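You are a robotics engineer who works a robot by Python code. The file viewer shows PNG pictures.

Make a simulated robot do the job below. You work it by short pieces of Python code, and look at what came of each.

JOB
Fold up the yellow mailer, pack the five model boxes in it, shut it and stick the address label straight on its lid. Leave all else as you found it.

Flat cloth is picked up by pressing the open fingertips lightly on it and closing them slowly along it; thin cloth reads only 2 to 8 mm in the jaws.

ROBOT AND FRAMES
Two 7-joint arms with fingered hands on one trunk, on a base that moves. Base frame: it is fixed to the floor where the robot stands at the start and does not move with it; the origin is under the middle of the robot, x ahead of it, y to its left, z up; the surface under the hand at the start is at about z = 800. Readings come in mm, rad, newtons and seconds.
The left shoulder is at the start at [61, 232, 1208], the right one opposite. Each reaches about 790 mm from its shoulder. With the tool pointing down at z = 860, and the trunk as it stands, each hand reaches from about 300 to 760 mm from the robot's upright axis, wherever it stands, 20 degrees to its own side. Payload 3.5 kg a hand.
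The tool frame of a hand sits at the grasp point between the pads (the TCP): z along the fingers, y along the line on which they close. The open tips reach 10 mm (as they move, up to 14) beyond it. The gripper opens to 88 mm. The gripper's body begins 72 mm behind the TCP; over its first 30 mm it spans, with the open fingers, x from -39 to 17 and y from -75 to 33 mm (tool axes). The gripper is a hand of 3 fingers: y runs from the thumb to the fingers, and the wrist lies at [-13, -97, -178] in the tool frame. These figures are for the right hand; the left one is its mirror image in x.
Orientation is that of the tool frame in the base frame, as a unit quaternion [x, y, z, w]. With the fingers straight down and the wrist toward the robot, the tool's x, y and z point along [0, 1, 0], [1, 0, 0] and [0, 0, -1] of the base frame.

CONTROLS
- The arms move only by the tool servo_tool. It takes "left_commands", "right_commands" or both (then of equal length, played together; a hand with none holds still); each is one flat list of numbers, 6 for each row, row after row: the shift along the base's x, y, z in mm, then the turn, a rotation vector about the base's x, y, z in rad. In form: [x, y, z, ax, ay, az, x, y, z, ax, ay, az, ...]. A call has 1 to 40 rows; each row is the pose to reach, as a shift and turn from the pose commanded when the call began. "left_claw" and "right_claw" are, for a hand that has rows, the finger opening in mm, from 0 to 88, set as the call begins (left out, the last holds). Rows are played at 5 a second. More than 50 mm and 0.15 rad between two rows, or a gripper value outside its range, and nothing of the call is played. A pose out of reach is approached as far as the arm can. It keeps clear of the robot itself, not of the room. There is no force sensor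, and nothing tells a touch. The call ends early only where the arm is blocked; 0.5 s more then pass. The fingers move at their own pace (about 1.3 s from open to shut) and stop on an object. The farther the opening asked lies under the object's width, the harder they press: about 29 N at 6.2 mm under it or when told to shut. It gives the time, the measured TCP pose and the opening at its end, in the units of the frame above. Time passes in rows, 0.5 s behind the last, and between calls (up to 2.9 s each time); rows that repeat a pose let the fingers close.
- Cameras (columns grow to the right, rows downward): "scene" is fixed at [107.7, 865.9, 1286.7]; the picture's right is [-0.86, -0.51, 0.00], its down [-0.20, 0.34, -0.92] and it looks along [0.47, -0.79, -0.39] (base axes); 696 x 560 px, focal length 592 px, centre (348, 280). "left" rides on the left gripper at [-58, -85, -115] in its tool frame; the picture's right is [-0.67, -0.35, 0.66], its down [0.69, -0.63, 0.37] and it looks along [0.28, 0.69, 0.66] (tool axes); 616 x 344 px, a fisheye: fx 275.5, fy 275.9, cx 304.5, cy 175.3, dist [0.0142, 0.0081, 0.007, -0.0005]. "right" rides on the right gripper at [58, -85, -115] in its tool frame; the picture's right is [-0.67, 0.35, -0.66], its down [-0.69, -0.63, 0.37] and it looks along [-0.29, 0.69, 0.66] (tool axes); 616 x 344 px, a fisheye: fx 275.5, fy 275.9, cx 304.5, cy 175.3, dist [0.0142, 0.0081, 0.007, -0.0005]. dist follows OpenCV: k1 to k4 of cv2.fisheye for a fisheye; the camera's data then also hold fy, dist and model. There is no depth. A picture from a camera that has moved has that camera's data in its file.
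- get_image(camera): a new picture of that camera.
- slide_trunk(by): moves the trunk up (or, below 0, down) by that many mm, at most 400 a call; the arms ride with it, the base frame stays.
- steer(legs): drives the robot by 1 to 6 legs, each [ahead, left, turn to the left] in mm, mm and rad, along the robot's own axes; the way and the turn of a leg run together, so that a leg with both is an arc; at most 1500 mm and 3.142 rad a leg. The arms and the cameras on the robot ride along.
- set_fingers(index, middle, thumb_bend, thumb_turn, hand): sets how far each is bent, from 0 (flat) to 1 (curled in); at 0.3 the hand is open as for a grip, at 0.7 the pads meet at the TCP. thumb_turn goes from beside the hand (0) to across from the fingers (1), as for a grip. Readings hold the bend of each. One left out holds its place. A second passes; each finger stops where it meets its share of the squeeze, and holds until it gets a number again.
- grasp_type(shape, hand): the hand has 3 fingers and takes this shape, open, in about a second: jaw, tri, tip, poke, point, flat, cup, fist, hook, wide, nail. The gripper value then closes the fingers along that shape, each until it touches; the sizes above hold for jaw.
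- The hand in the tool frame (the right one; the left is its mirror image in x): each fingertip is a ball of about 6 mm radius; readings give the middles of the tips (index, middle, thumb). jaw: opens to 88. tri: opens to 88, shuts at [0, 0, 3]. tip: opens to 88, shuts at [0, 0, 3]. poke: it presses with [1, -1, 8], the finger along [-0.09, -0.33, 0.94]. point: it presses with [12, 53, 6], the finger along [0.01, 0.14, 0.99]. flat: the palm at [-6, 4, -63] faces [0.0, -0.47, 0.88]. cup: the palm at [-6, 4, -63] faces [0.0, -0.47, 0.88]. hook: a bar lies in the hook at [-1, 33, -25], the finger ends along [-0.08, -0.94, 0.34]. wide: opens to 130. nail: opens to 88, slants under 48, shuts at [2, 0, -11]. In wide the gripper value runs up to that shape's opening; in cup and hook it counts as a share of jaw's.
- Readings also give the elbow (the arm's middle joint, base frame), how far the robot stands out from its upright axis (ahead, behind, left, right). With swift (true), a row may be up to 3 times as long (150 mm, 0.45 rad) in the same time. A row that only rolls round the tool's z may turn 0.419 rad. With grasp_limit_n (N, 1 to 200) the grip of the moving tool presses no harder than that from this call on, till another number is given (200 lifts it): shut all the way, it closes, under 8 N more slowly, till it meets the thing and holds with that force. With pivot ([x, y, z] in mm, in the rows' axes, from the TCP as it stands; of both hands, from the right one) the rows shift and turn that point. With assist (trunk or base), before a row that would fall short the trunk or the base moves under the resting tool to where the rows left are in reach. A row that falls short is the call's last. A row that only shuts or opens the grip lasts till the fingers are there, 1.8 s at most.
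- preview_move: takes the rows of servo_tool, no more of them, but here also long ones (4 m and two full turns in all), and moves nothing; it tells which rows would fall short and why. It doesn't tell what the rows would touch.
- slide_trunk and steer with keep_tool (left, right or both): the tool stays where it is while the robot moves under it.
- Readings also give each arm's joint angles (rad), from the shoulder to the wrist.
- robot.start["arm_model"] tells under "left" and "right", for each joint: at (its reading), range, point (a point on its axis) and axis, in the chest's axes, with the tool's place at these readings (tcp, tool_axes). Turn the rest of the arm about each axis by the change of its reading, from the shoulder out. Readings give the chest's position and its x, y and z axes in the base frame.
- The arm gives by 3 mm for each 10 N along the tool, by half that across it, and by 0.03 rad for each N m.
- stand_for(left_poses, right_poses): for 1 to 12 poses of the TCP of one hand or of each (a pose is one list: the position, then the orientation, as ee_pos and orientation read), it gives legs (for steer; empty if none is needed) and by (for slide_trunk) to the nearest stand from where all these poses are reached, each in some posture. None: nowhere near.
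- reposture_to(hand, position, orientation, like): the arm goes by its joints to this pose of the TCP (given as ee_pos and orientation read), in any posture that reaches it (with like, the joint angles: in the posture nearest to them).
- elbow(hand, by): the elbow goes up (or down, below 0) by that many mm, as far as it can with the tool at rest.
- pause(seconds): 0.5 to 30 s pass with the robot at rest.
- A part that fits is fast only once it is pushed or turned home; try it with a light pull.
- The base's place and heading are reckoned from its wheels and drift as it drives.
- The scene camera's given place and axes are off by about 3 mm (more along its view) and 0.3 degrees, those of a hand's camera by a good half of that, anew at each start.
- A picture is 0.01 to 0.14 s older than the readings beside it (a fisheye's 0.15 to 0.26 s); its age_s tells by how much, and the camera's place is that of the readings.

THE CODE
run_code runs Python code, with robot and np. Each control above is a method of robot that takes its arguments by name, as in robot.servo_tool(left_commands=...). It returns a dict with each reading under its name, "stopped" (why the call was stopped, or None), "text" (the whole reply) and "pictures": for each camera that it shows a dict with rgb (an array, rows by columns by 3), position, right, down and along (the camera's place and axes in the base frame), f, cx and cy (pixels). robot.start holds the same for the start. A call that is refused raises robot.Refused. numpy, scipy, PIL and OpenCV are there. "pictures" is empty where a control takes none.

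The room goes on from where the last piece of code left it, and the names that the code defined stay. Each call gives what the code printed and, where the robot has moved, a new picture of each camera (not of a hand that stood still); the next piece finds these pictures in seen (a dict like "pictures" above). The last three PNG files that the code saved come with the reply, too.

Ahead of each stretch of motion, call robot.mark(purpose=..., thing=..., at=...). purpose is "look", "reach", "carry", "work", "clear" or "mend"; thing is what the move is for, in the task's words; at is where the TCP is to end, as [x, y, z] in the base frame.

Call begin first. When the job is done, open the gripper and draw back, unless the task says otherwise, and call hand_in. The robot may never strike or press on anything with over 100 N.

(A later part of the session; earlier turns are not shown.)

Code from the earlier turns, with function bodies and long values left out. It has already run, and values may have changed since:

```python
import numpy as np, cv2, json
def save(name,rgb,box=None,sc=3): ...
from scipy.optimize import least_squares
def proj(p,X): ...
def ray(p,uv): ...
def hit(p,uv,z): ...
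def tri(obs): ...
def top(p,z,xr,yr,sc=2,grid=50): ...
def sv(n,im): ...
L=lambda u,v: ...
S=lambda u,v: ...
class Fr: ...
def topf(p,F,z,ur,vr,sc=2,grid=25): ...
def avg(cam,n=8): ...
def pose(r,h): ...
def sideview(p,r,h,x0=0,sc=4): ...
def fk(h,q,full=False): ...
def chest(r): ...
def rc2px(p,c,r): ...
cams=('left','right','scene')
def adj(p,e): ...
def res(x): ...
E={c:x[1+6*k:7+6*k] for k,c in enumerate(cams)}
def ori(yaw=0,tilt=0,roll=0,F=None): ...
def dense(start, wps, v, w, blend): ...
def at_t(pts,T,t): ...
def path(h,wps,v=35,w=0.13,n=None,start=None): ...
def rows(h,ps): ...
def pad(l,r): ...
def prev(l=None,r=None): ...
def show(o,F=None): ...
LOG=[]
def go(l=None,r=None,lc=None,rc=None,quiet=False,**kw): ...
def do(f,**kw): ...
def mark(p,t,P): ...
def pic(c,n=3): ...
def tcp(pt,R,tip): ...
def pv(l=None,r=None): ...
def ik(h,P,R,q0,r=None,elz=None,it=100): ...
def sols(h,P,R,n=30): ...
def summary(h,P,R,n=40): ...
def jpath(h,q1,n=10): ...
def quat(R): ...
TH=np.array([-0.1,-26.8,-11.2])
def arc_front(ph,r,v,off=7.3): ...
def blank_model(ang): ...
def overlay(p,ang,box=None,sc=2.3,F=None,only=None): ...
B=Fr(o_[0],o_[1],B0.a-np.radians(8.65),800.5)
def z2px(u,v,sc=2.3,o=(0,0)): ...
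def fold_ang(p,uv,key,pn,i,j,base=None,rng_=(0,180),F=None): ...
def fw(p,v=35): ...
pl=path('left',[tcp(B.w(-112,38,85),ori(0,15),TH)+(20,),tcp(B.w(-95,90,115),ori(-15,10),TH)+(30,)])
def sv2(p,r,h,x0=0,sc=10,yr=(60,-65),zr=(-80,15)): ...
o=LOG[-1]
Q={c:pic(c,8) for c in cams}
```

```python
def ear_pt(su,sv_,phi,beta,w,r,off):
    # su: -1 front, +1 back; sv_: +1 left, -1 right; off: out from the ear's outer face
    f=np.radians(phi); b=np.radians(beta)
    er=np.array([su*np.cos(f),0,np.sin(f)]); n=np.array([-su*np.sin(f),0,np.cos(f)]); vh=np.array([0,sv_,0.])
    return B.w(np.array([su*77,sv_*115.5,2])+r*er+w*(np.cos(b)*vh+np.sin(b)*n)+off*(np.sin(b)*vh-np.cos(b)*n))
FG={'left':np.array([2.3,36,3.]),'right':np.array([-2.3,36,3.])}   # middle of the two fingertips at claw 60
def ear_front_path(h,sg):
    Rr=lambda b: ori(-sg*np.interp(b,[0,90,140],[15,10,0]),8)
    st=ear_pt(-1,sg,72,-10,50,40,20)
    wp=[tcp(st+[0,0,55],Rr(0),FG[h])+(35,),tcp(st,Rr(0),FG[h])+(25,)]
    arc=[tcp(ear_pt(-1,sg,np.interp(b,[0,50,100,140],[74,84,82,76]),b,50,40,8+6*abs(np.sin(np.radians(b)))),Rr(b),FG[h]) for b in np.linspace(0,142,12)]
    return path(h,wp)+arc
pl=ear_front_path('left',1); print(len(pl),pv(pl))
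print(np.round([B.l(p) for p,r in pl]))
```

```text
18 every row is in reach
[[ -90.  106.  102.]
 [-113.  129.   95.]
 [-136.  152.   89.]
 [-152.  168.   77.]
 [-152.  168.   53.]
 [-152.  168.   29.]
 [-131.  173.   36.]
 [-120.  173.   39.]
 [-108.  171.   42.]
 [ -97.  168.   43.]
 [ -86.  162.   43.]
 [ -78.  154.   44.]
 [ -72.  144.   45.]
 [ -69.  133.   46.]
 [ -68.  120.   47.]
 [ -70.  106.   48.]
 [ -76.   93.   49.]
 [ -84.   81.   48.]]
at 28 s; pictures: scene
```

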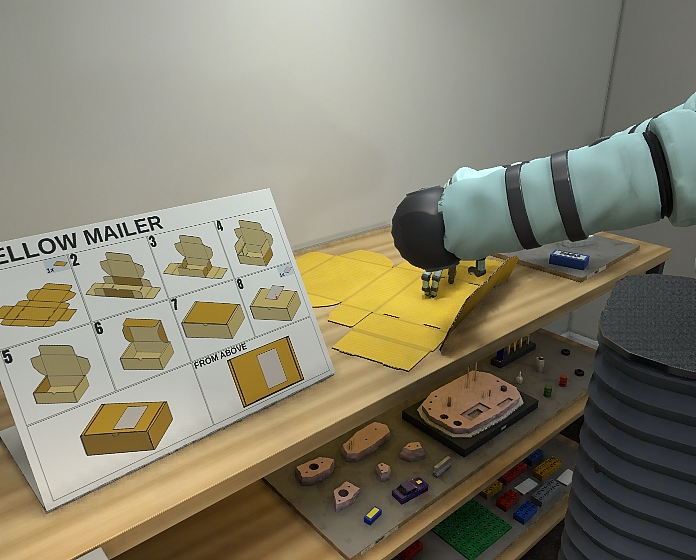

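```python
def ear_front_path(h,sg):
    Rr=lambda b: ori(-sg*np.interp(b,[0,90,140],[15,10,0]),14)
    st=ear_pt(-1,sg,72,-8,48,42,32)
    wp=[tcp(st+[0,0,55],Rr(0),FG[h])+(40,),tcp(st,Rr(0),FG[h])+(28,)]
    arc=[tcp(ear_pt(-1,sg,np.interp(b,[0,50,100,140],[74,84,82,76]),b,48,40,np.interp(b,[0,60,100,142],[14,15,14,10])),Rr(b),FG[h]) for b in np.linspace(0,142,12)]
    return path(h,wp)+arc
mark('work','left front ear of the mailer',ear_front_path('left',1)[-1][0])
do('grasp_type',shape='jaw',hand='left')
pl=ear_front_path('left',1); t=pv(pl); print(t)
if t.startswith('every'):
    o=go(pl,lc=60)
    Q={c:pic(c) for c in cams}; A={'f':76,'efL':140}
    sv('a.png',overlay(Q['right'],A)); sv('b.png',overlay(Q['left'],A)); sv('c.png',overlay(Q['scene'],A,(290,220,540,390),6))
```

```text
t 28.8 stopped None
left tcp(box) [-67.6  84.5 108.6] err [-0.   1.8 -0. ] [0.  0.  0.1] w 78.1 jaw [0.32, 0.35, 0.37, 0.98]
   tips tool [[-4.7, 46.8, 2.9], [9.4, 44.3, 2.6], [-0.8, -49.2, 0.9]] box [[-23.8, 68.0, 113.9], [-22.6, 82.3, 113.7], [-114.5, 96.1, 99.2]]
   q [1.26, 0.466, -1.389, 2.014, 0.939, -1.84, 2.143] elbow [340.2, 283.7, 1088.3]
right tcp(box) [  9.3 -49.2  11.9] err [0.5 0.9 6.9] [ 0.2 -0.5  0.3] w 67.4 jaw [0.39, 0.39, 0.39, 0.99]
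   tips tool [[5.4, 39.4, 3.0], [-8.5, 40.4, 2.5], [0.6, -41.0, 1.7]] box [[8.1, -9.4, 9.0], [22.0, -9.9, 9.6], [4.4, -89.9, 10.0]]
   q [0.86, 0.85, -0.925, 1.389, 2.018, -1.173, -0.733] elbow [257.9, -415.3, 1051.7]
chest [1.6, 0.8, 1184.7] [-1.4, 4.1, 0.002]
every row is in reach
t 33.0 stopped None
left tcp(box) [-85.8  82.1  46. ] err [0.2 0.5 1.9] [ 0.3 -0.  -0.1] w 61.5 jaw [0.42, 0.42, 0.43, 0.99]
   tips tool [[-4.4, 37.2, 4.1], [8.5, 36.0, 2.9], [-0.5, -37.3, 2.6]] box [[-48.8, 77.5, 51.0], [-50.2, 90.4, 52.0], [-121.4, 81.7, 34.4]]
   q [1.086, 0.295, -1.468, 1.876, 0.829, -2.138, 2.48] elbow [310.5, 252.4, 1022.4]
right tcp(box) [  9.3 -49.2  11.8] err [0.5 0.9 6.8] [ 0.2 -0.5  0.3] w 67.3 jaw [0.39, 0.39, 0.39, 0.99]
   tips tool [[5.4, 39.4, 3.0], [-8.5, 40.4, 2.5], [0.6, -41.0, 1.7]] box [[8.1, -9.4, 8.9], [22.0, -9.9, 9.5], [4.4, -89.9, 9.9]]
   q [0.862, 0.852, -0.925, 1.393, 2.018, -1.173, -0.731] elbow [259.8, -417.3, 1049.1]
chest [1.5, -1.0, 1183.4] [-1.4, 4.1, 0.002]
at 33 s; pictures: scene, left, a.png, b.png, c.png
```

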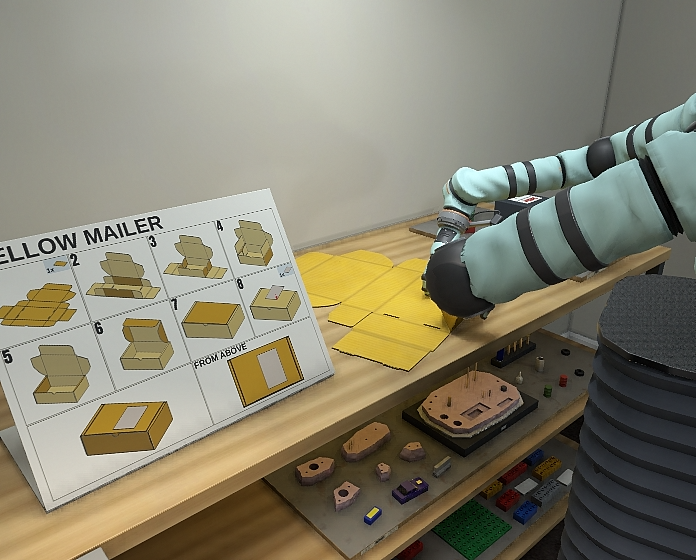

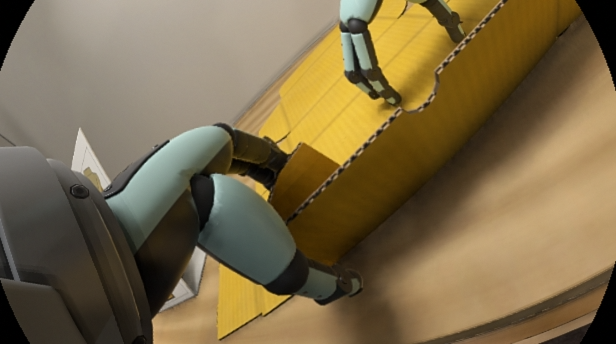

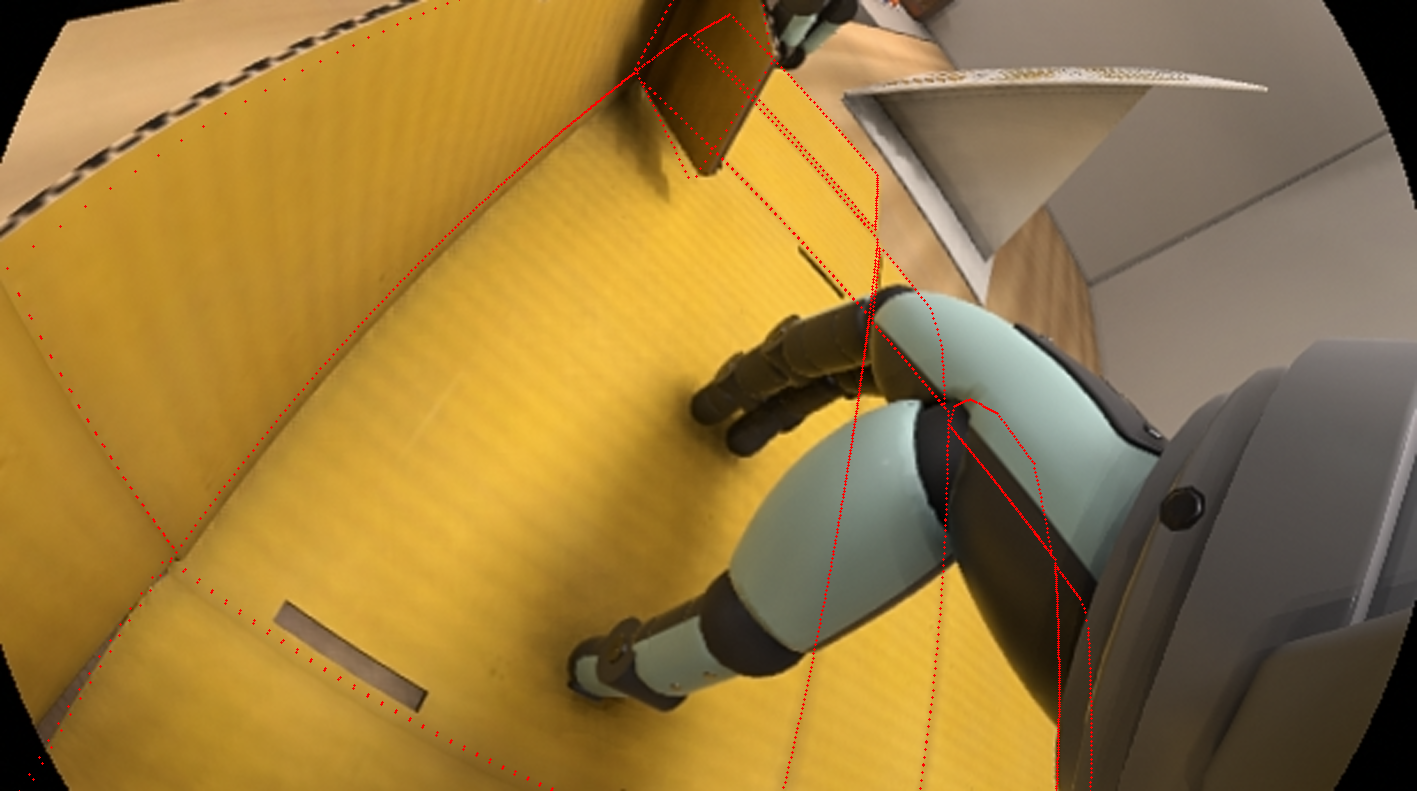

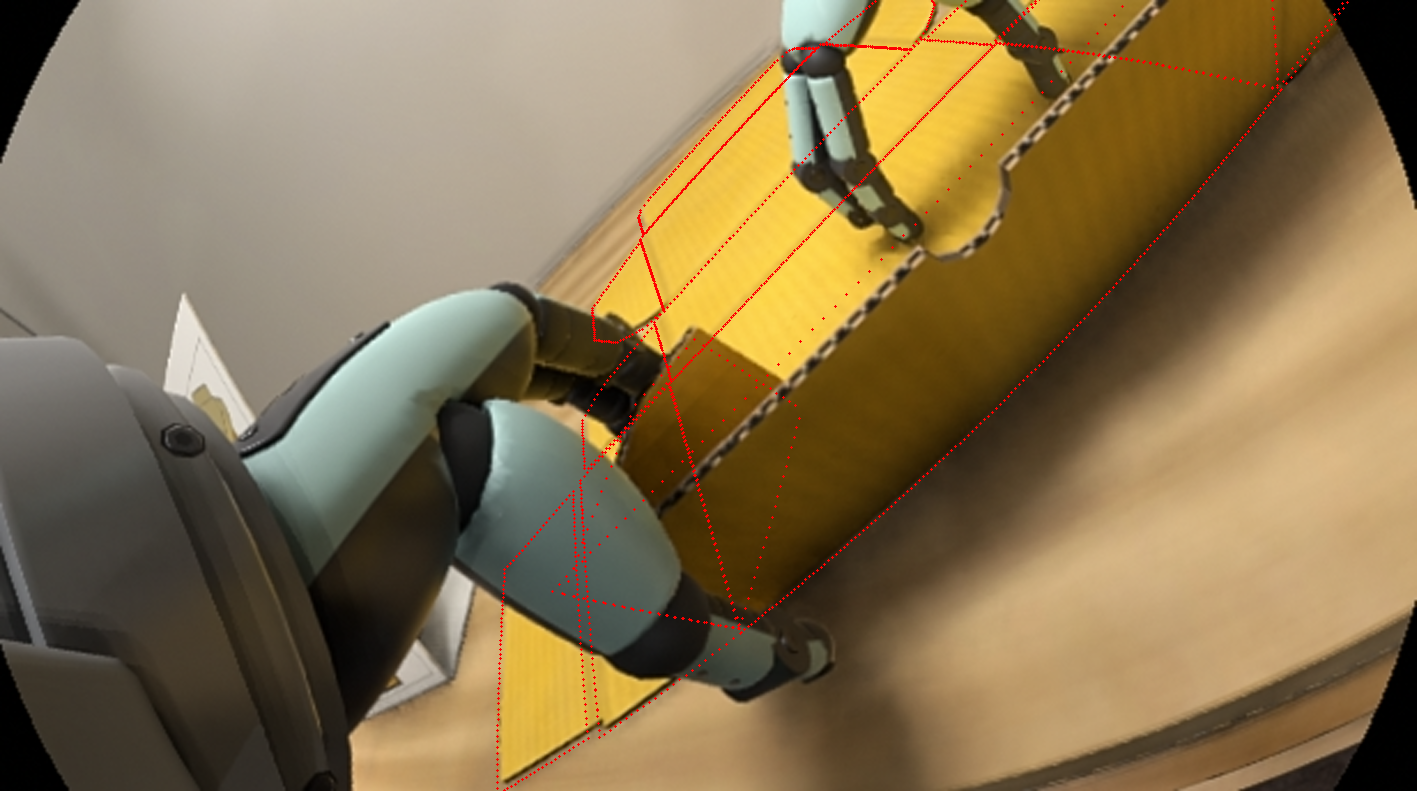

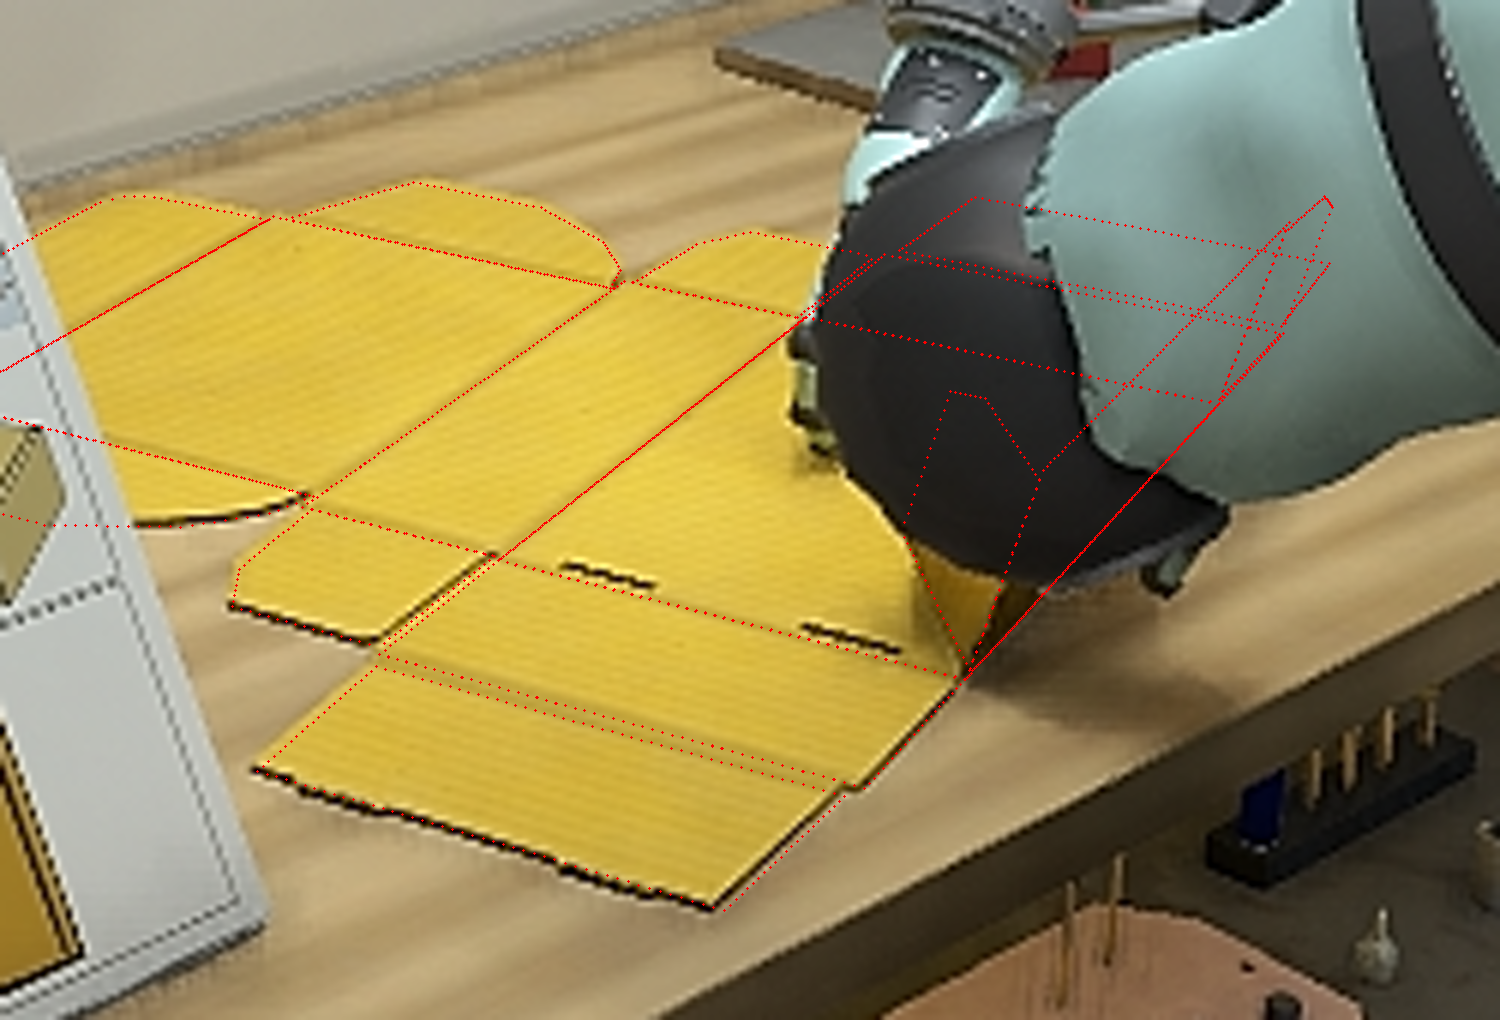

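```python
pl=path('left',[(B.w(-87,68,43),ori(0,16))],n=5)
o=go(pl,lc=6,grasp_limit_n=14)
Q={c:pic(c) for c in cams}; A={'f':73,'efL':170}
sv('a.png',overlay(Q['right'],A)); sv('b.png',overlay(Q['left'],A))
```

```text
t 34.5 stopped None
left tcp(box) [-86.8  66.9  43.5] err [ 0.2 -1.1  0.5] [-0.1 -0.2 -0. ] w 33.4 jaw [0.46, 0.59, 0.61, 1.0]
   tips tool [[-4.7, 31.9, 3.8], [9.9, 19.0, 2.9], [0.4, -11.7, 0.6]] box [[-55.1, 62.2, 48.7], [-67.7, 76.8, 46.0], [-97.9, 67.3, 39.7]]
   q [1.079, 0.239, -1.48, 1.827, 0.785, -2.157, 2.498] elbow [308.1, 234.9, 1015.5]
right tcp(box) [  9.3 -49.2  11.8] err [0.5 0.9 6.8] [ 0.2 -0.5  0.3] w 67.4 jaw [0.39, 0.39, 0.39, 0.99]
   tips tool [[5.4, 39.4, 3.0], [-8.5, 40.4, 2.5], [0.6, -41.0, 1.7]] box [[8.1, -9.4, 8.9], [22.0, -9.9, 9.5], [4.4, -89.9, 9.9]]
   q [0.862, 0.853, -0.925, 1.393, 2.018, -1.173, -0.731] elbow [259.8, -417.3, 1049.1]
chest [1.6, -0.9, 1183.4] [-1.4, 4.1, 0.002]
at 35 s; pictures: scene, left, a.png, b.png
```

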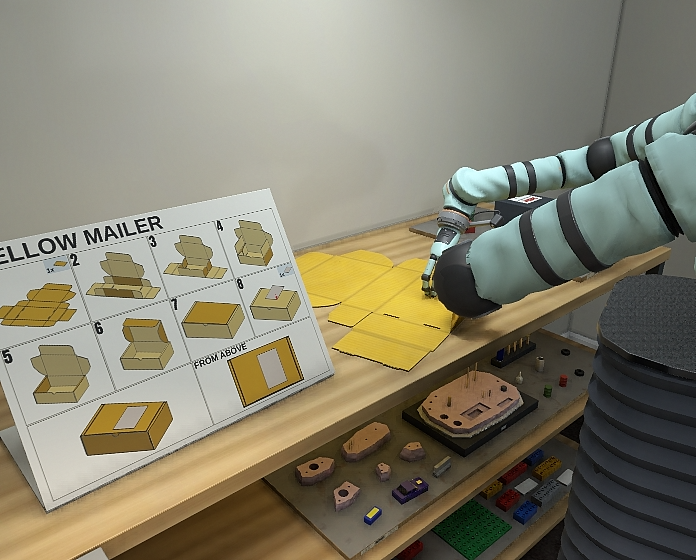

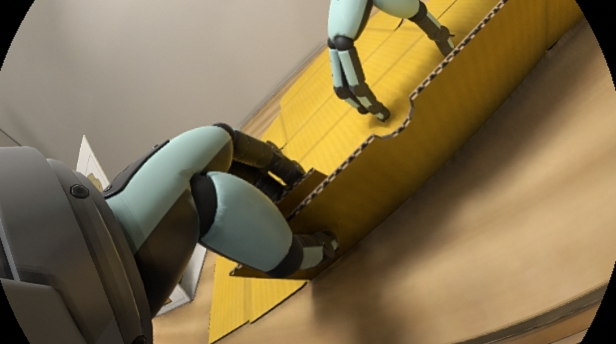

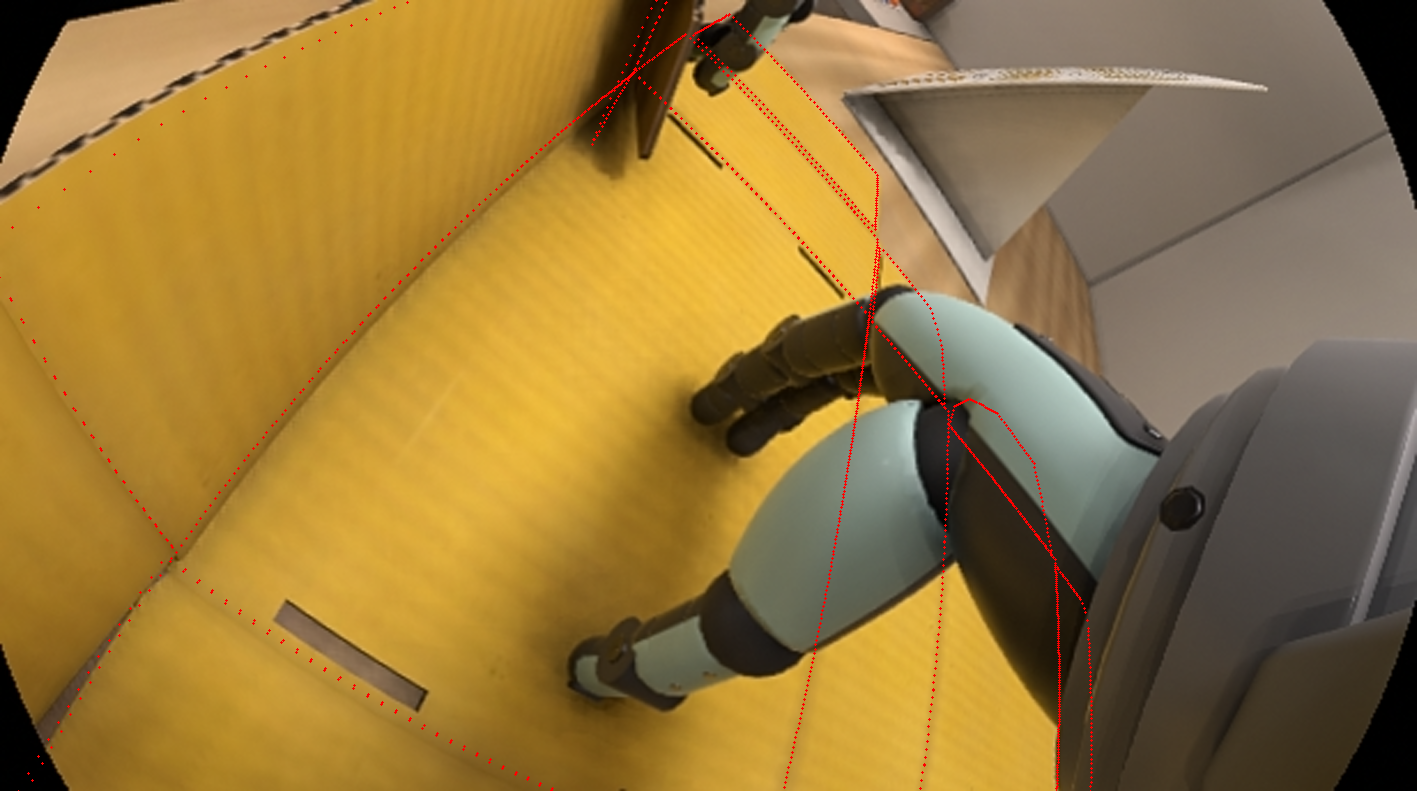

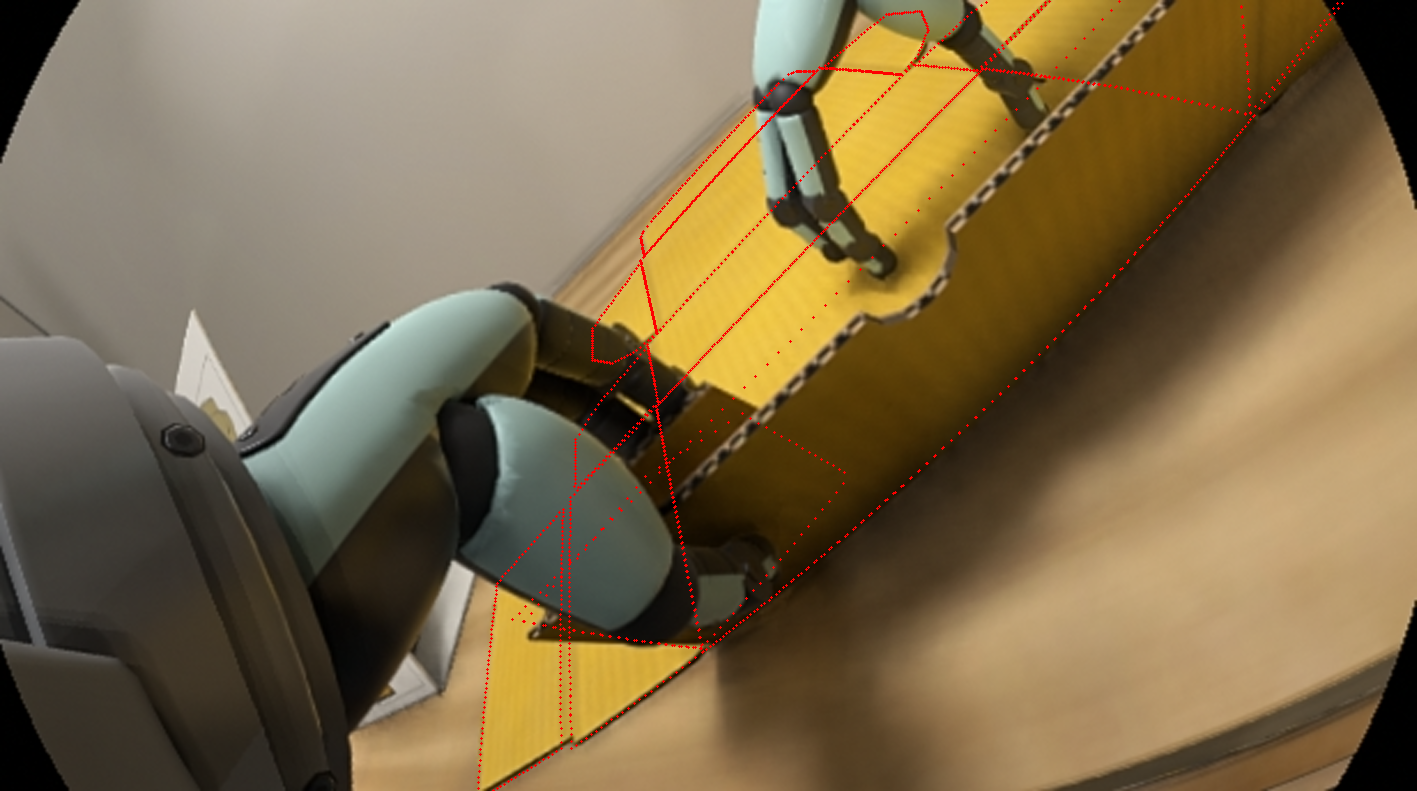

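```python
def fit(obs,free,base=None,F=None,movable=False):
    # obs: (picture, uv, panel, i[, j]) corner i, or a point on edge i-j
    F=F or B; keys=list(free)
    def rs(x):
        m=blank_model({**(base or {}),**dict(zip(keys,x))}); G=Fr(F.o[0]+x[-3],F.o[1]+x[-2],F.a+np.radians(x[-1]),F.o[2]) if movable else F; r=[]
        for ob in obs:
            p,uv,pn,i=ob[:4]
            if len(ob)==4: r+=list(proj(p,G.w(m[pn][i]))-uv)
            else:
                a,b=G.w(m[pn][i]),G.w(m[pn][ob[4]]); n=np.cross(a-p['position'],b-p['position']); n/=np.linalg.norm(n)
                r.append(n@ray(p,uv)*p['f'])
        return np.array(r)
    o=least_squares(rs,[free[k] for k in keys]+([0,0,0] if movable else []))
    print({k:round(v,1) for k,v in zip(keys,o.x)},np.round(o.x[-3:],1) if movable else '','res',np.round(o.fun,1))
    return (dict(zip(keys,o.x)),Fr(F.o[0]+o.x[-3],F.o[1]+o.x[-2],F.a+np.radians(o.x[-1]),F.o[2])) if movable else dict(zip(keys,o.x))
fit([(Q['right'],z2px(645,157),'efL',2),(Q['left'],z2px(703,385),'efL',3),(Q['left'],z2px(1050,115),'f',1,2),(Q['right'],z2px(200,78),'f',1,2)],{'f':70,'efL':150})
```

```text
{'f': np.float64(69.0), 'efL': np.float64(155.8)}  res [ 0.3 -2.1 -1.2  2.2 -3.   1.7]
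at 35 s; pictures: none, as the robot has not moved
```

```python
o=do('pause',seconds=4)
Q={c:pic(c) for c in cams}; A={'f':69,'efL':156}
sv('a.png',overlay(Q['right'],A,only=['f','efL'])); sv('b.png',overlay(Q['left'],A,only=['f','efL']))
```

```text
t 39.9 stopped None
left tcp(box) [-85.9  67.9  43.6] err [ 1.1 -0.1  0.6] [-0.1 -0.2 -0. ] w 13.1 jaw [0.57, 0.65, 0.66, 1.0]
   tips tool [[-4.8, 20.7, 2.9], [8.8, 11.4, 4.6], [0.3, -5.7, 0.7]] box [[-65.2, 63.1, 46.6], [-73.7, 76.7, 42.4], [-91.2, 68.2, 41.3]]
   q [1.079, 0.239, -1.478, 1.831, 0.787, -2.159, 2.498] elbow [307.5, 235.7, 1016.7]
right tcp(box) [  9.3 -49.3  11.8] err [0.5 0.8 6.8] [ 0.2 -0.5  0.3] w 67.4 jaw [0.39, 0.39, 0.39, 0.99]
   tips tool [[5.4, 39.4, 3.0], [-8.5, 40.4, 2.5], [0.6, -41.0, 1.7]] box [[8.1, -9.5, 8.9], [22.0, -10.0, 9.5], [4.4, -90.0, 9.9]]
   q [0.862, 0.852, -0.925, 1.391, 2.018, -1.173, -0.731] elbow [259.8, -417.3, 1049.1]
chest [1.3, -0.9, 1183.4] [-1.4, 4.1, 0.002]
at 40 s; pictures: scene, left, a.png, b.png
```

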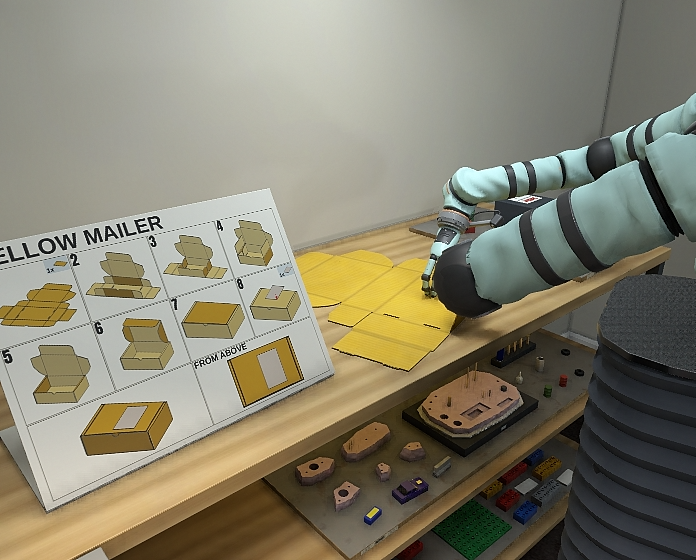

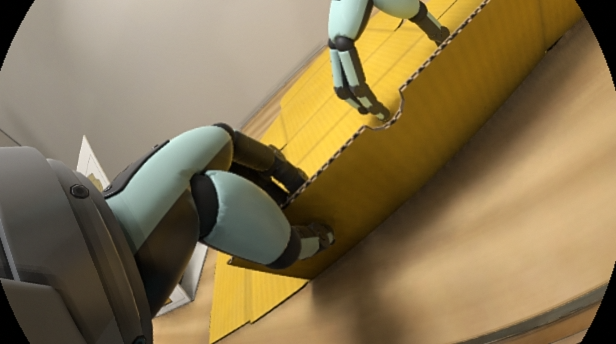

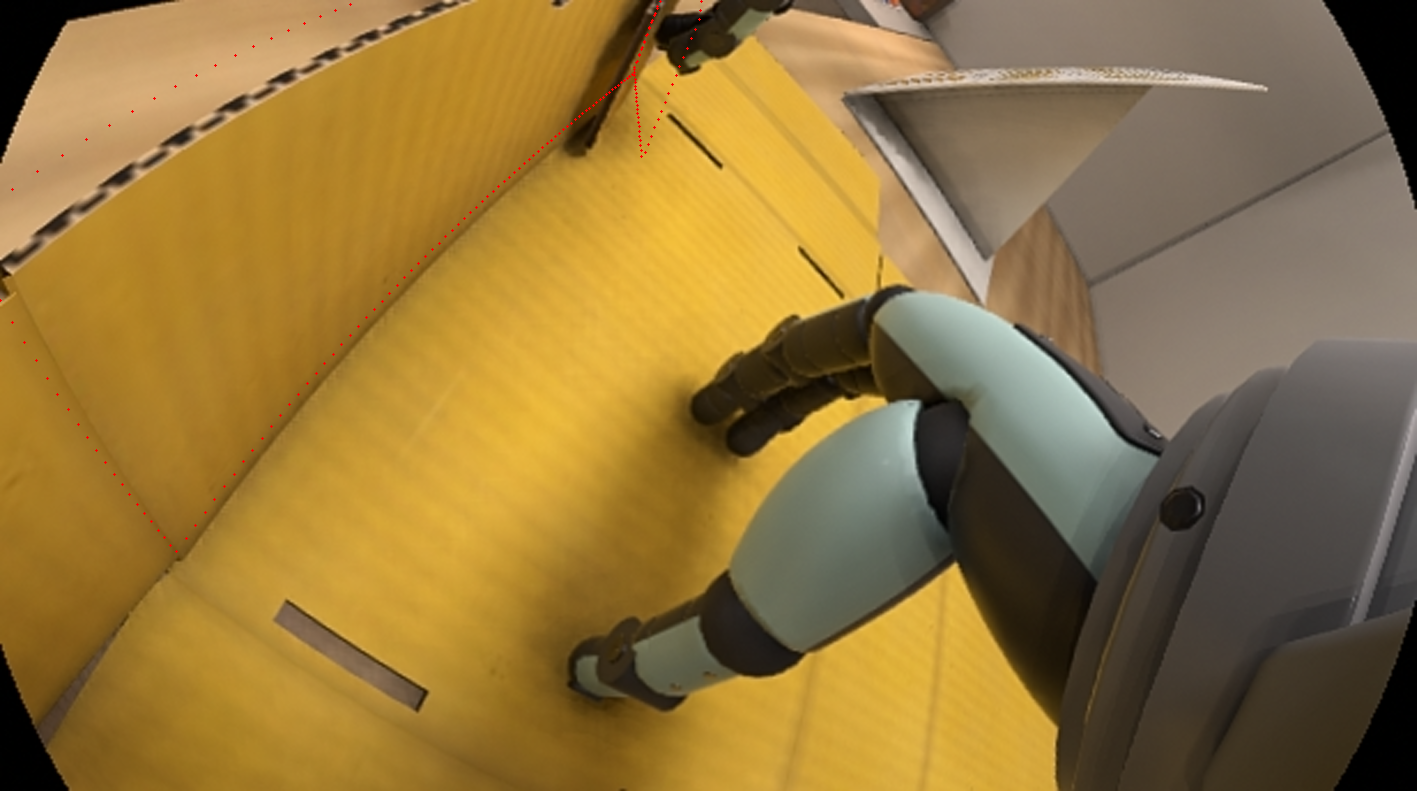

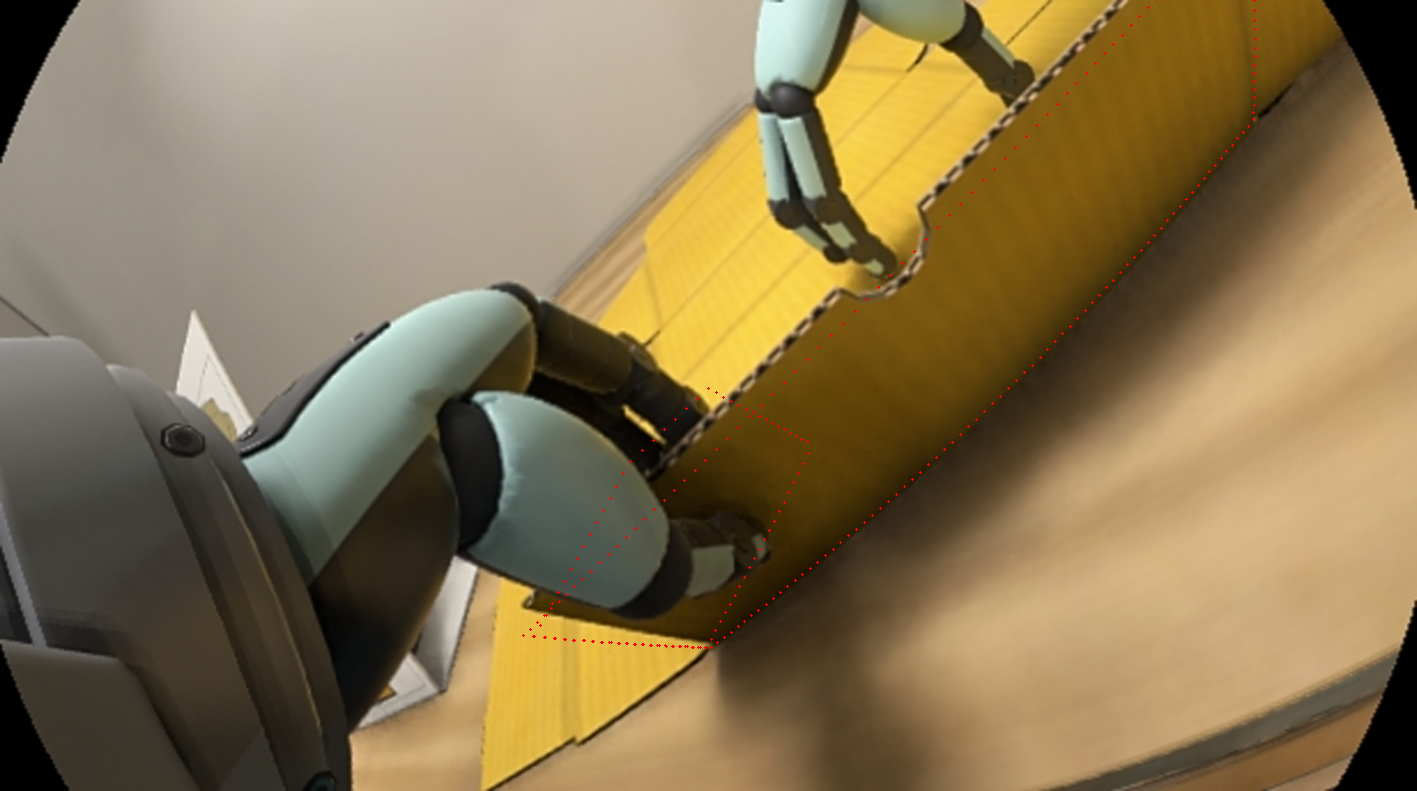

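```python
Rr=ori(-8,14)
pl=[tcp(ear_pt(-1,1,76,b,50,r,off),R_,FG['left']) for b,r,off,R_ in[(150,41,12,ori(0,15)),(142,42,12,ori(0,14)),(125,44,14,ori(-3,14)),(105,48,15,Rr),(85,54,15,ori(-12,12)),(65,66,15,ori(-18,10)),(55,92,15,ori(-24,8))]]
pl+=path('left',[(B.w(-45,175,115),ori(-45,5))],start=pl[-1])
mark('clear','left front ear of the mailer',pl[-1][0]); print(pv(pl))
o=go(pl,lc=60,grasp_limit_n=200)
Q={c:pic(c) for c in cams}; A={'f':72,'efL':85}
sv('a.png',overlay(Q['right'],A,only=['f','efL'])); sv('b.png',overlay(Q['left'],A)); sv('c.png',overlay(Q['scene'],A,(290,220,540,390),6))
```

```text
every row is in reach
t 43.0 stopped None
left tcp(box) [-44.3 175.  114.2] err [ 0.7 -0.  -0.8] [0.  0.3 0.4] w 59.0 jaw [0.42, 0.43, 0.44, 0.99]
   tips tool [[-5.3, 35.8, 3.3], [8.4, 35.5, 3.2], [0.1, -36.9, 2.1]] box [[-22.4, 145.9, 113.9], [-13.0, 155.9, 113.9], [-70.3, 200.7, 109.1]]
   q [1.48, 0.944, -1.623, 2.077, 0.918, -0.84, 1.321] elbow [319.0, 392.8, 1196.5]
right tcp(box) [  9.4 -49.   11.8] err [0.6 1.1 6.8] [ 0.4 -0.4  0.3] w 67.3 jaw [0.39, 0.39, 0.39, 0.99]
   tips tool [[5.4, 39.4, 3.0], [-8.8, 40.4, 2.5], [0.6, -41.0, 1.7]] box [[8.2, -9.2, 9.1], [22.4, -9.7, 9.7], [4.5, -89.7, 9.8]]
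   q [0.86, 0.853, -0.923, 1.395, 2.018, -1.173, -0.731] elbow [258.1, -418.9, 1053.3]
chest [2.9, -1.0, 1184.4] [-1.4, 4.1, 0.002]
at 43 s; pictures: scene, left, a.png, b.png, c.png
```

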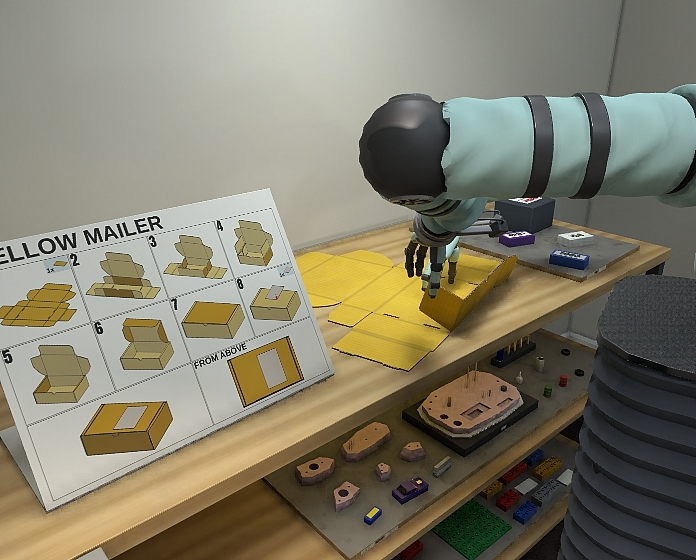

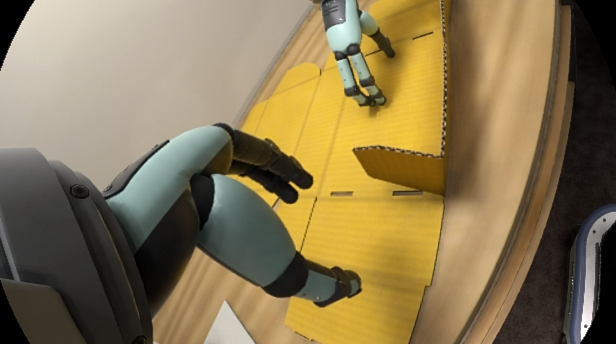

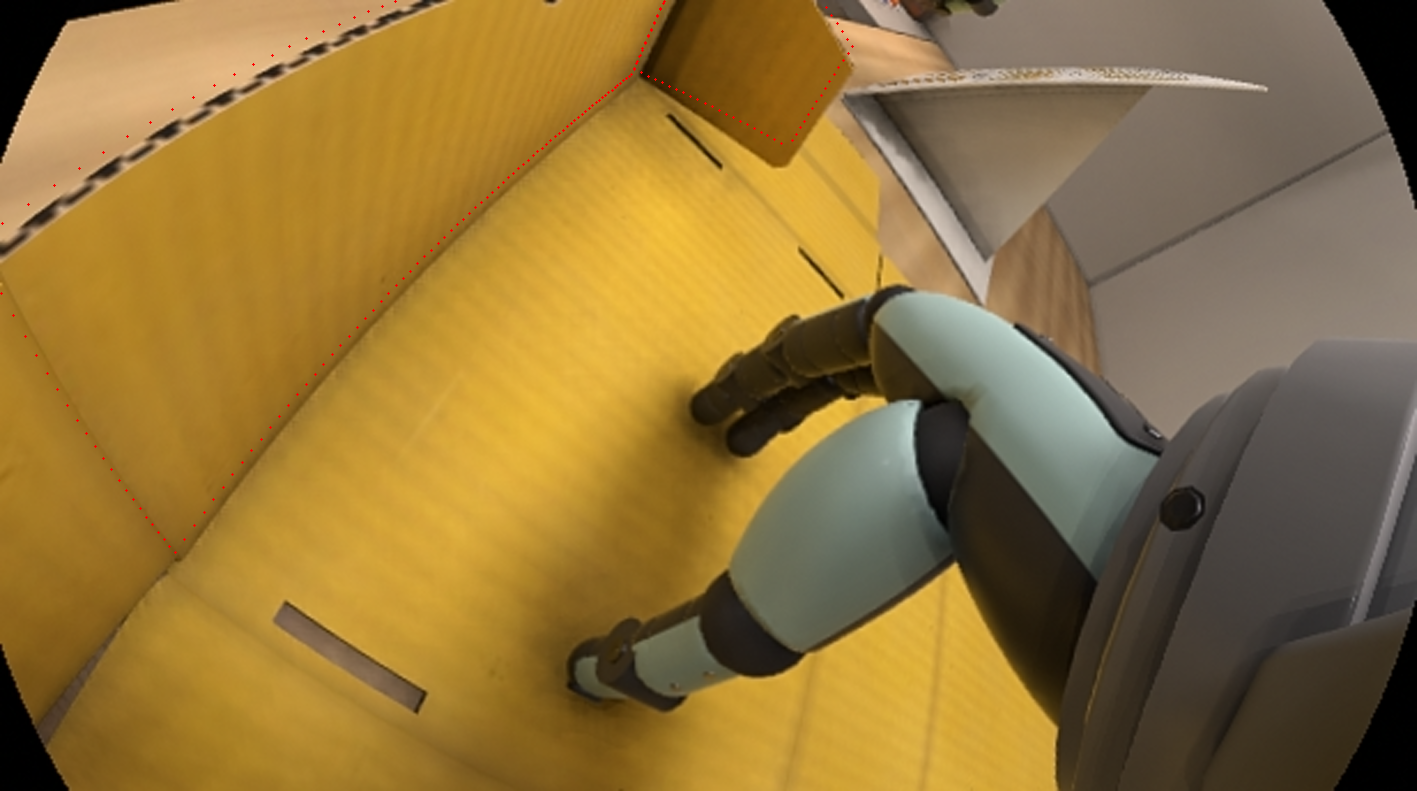

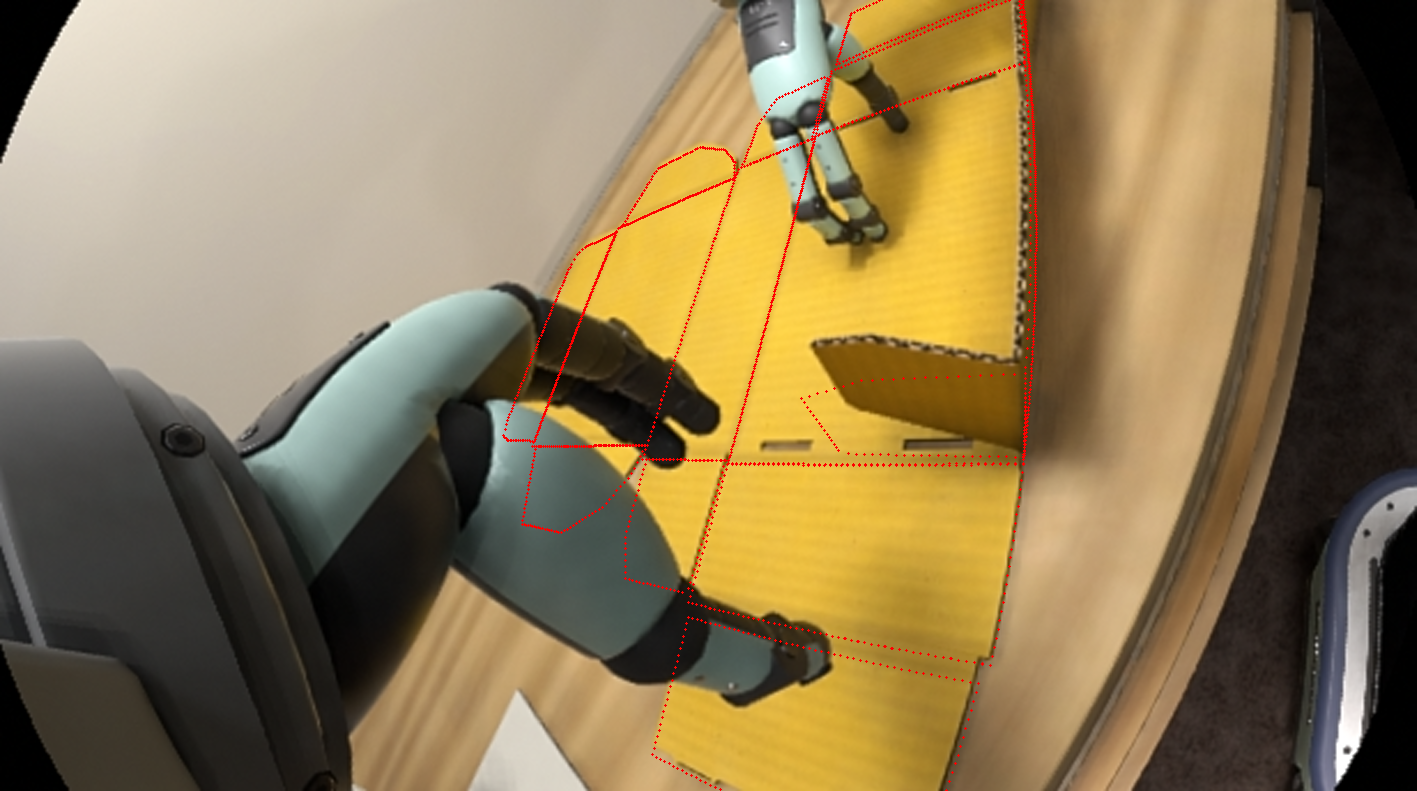

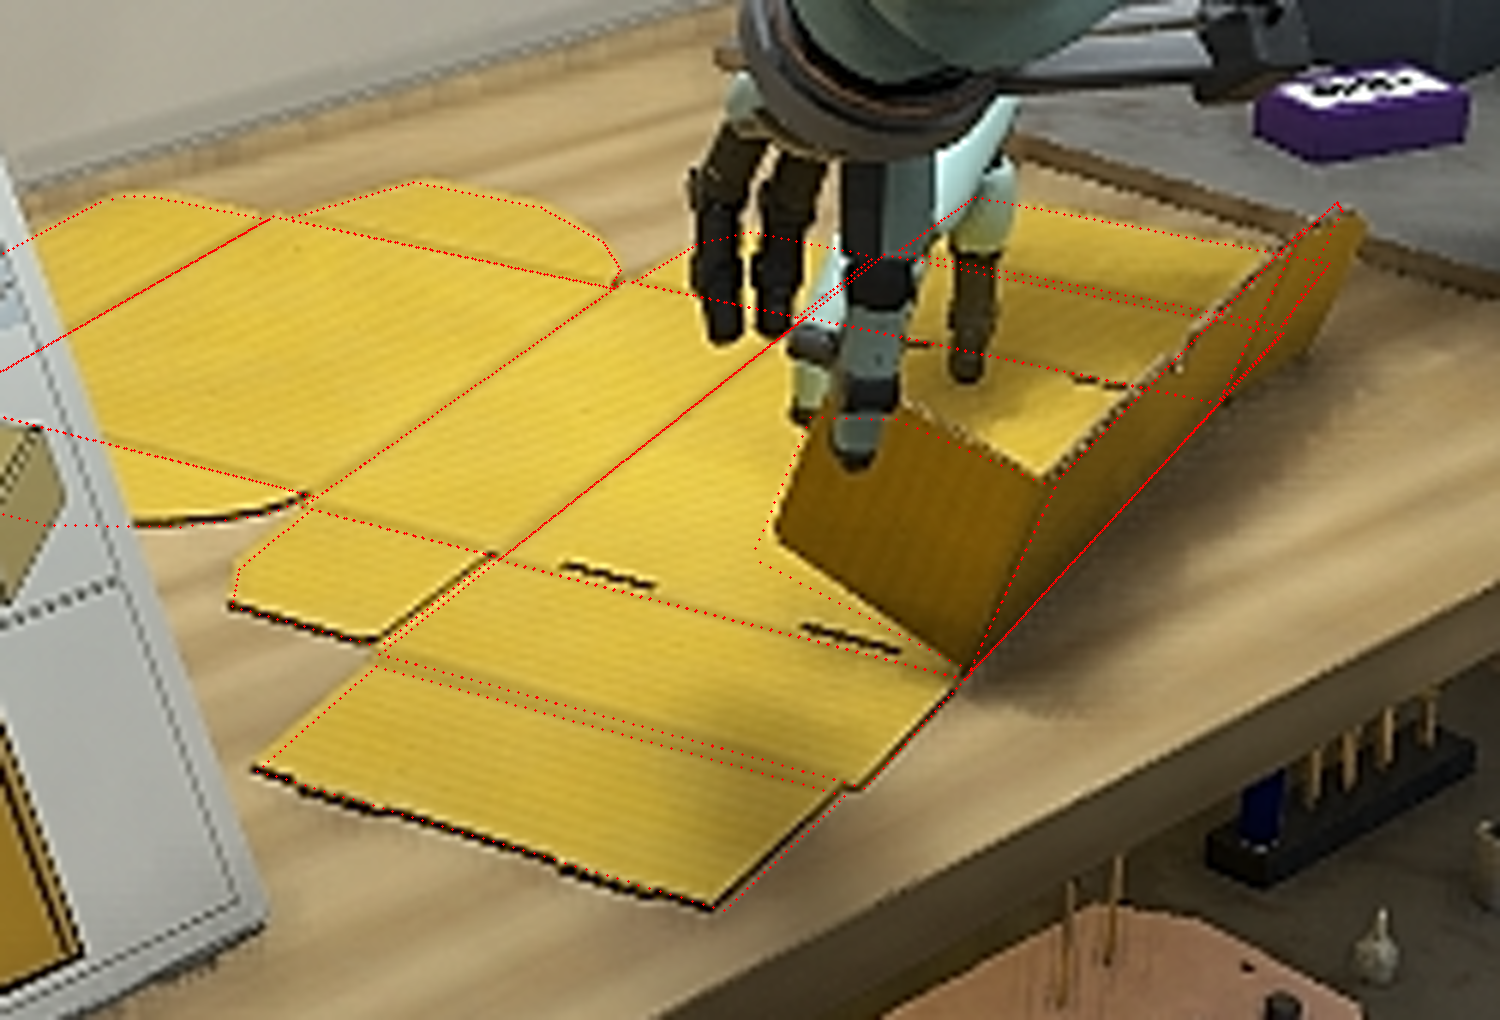

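```python
a,B1=fit([(Q['right'],z2px(783,166),'efL',2),(Q['right'],z2px(852,66),'efL',3),(Q['left'],z2px(815,345),'efL',3),(Q['left'],z2px(872,338),'efL',4),(Q['left'],z2px(1020,360),'f',2),(Q['left'],z2px(1023,150),'f',1,2),(Q['right'],z2px(200,112),'f',1,2),(Q['right'],z2px(179,561),'base',0),(Q['left'],z2px(727,461),'base',2),(Q['left'],z2px(990,660),'sL',1),(Q['scene'],z2px(258,769,6,(290,220)),'iL',2),(Q['scene'],z2px(713,907,6,(290,220)),'iL',1)],{'f':73,'efL':95},movable=True)
for yaw in(-90,-75,-60,-45):
    pl=path('left',[tcp(B.w(105,200,60),ori(yaw,5),TH),tcp(B.w(105,200,10),ori(yaw,5),TH)]); print(yaw,pv(pl)[:330])
P,R=tcp(B.w(105,200,10),ori(-90,5),TH)
print(robot.stand_for(left_poses=[list(map(float,P))+quat(R)]))
```

```text
{'f': np.float64(72.8), 'efL': np.float64(102.0)} [ 1.3 -0.3  0.1] res [-0.9 -1.7 -2.  -1.1 -0.3 -1.  -2.3  0.5 -0.8  2.5 -0.1  0.2 -1.7  2.3
 -0.4  0.6 -0.9  1.4 -0.5  0.1  1.5  0.3]
-90 left hand would fall short: row 8 (row 8: the arm is stretched; short by 22.0 mm and 0.0 rad; the last pose is in reach with the trunk moved by -100.0 mm; with assist the robot looks for a place from which the rows are in reach)
-75 every row is in reach
-60 every row is in reach
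-45 every row is in reach
{'stopped': None, 'text': 'legs: []\nby: -200.0', 'legs': [], 'by': -200.0, 'pictures': {}}
at 43 s; pictures: scene
```

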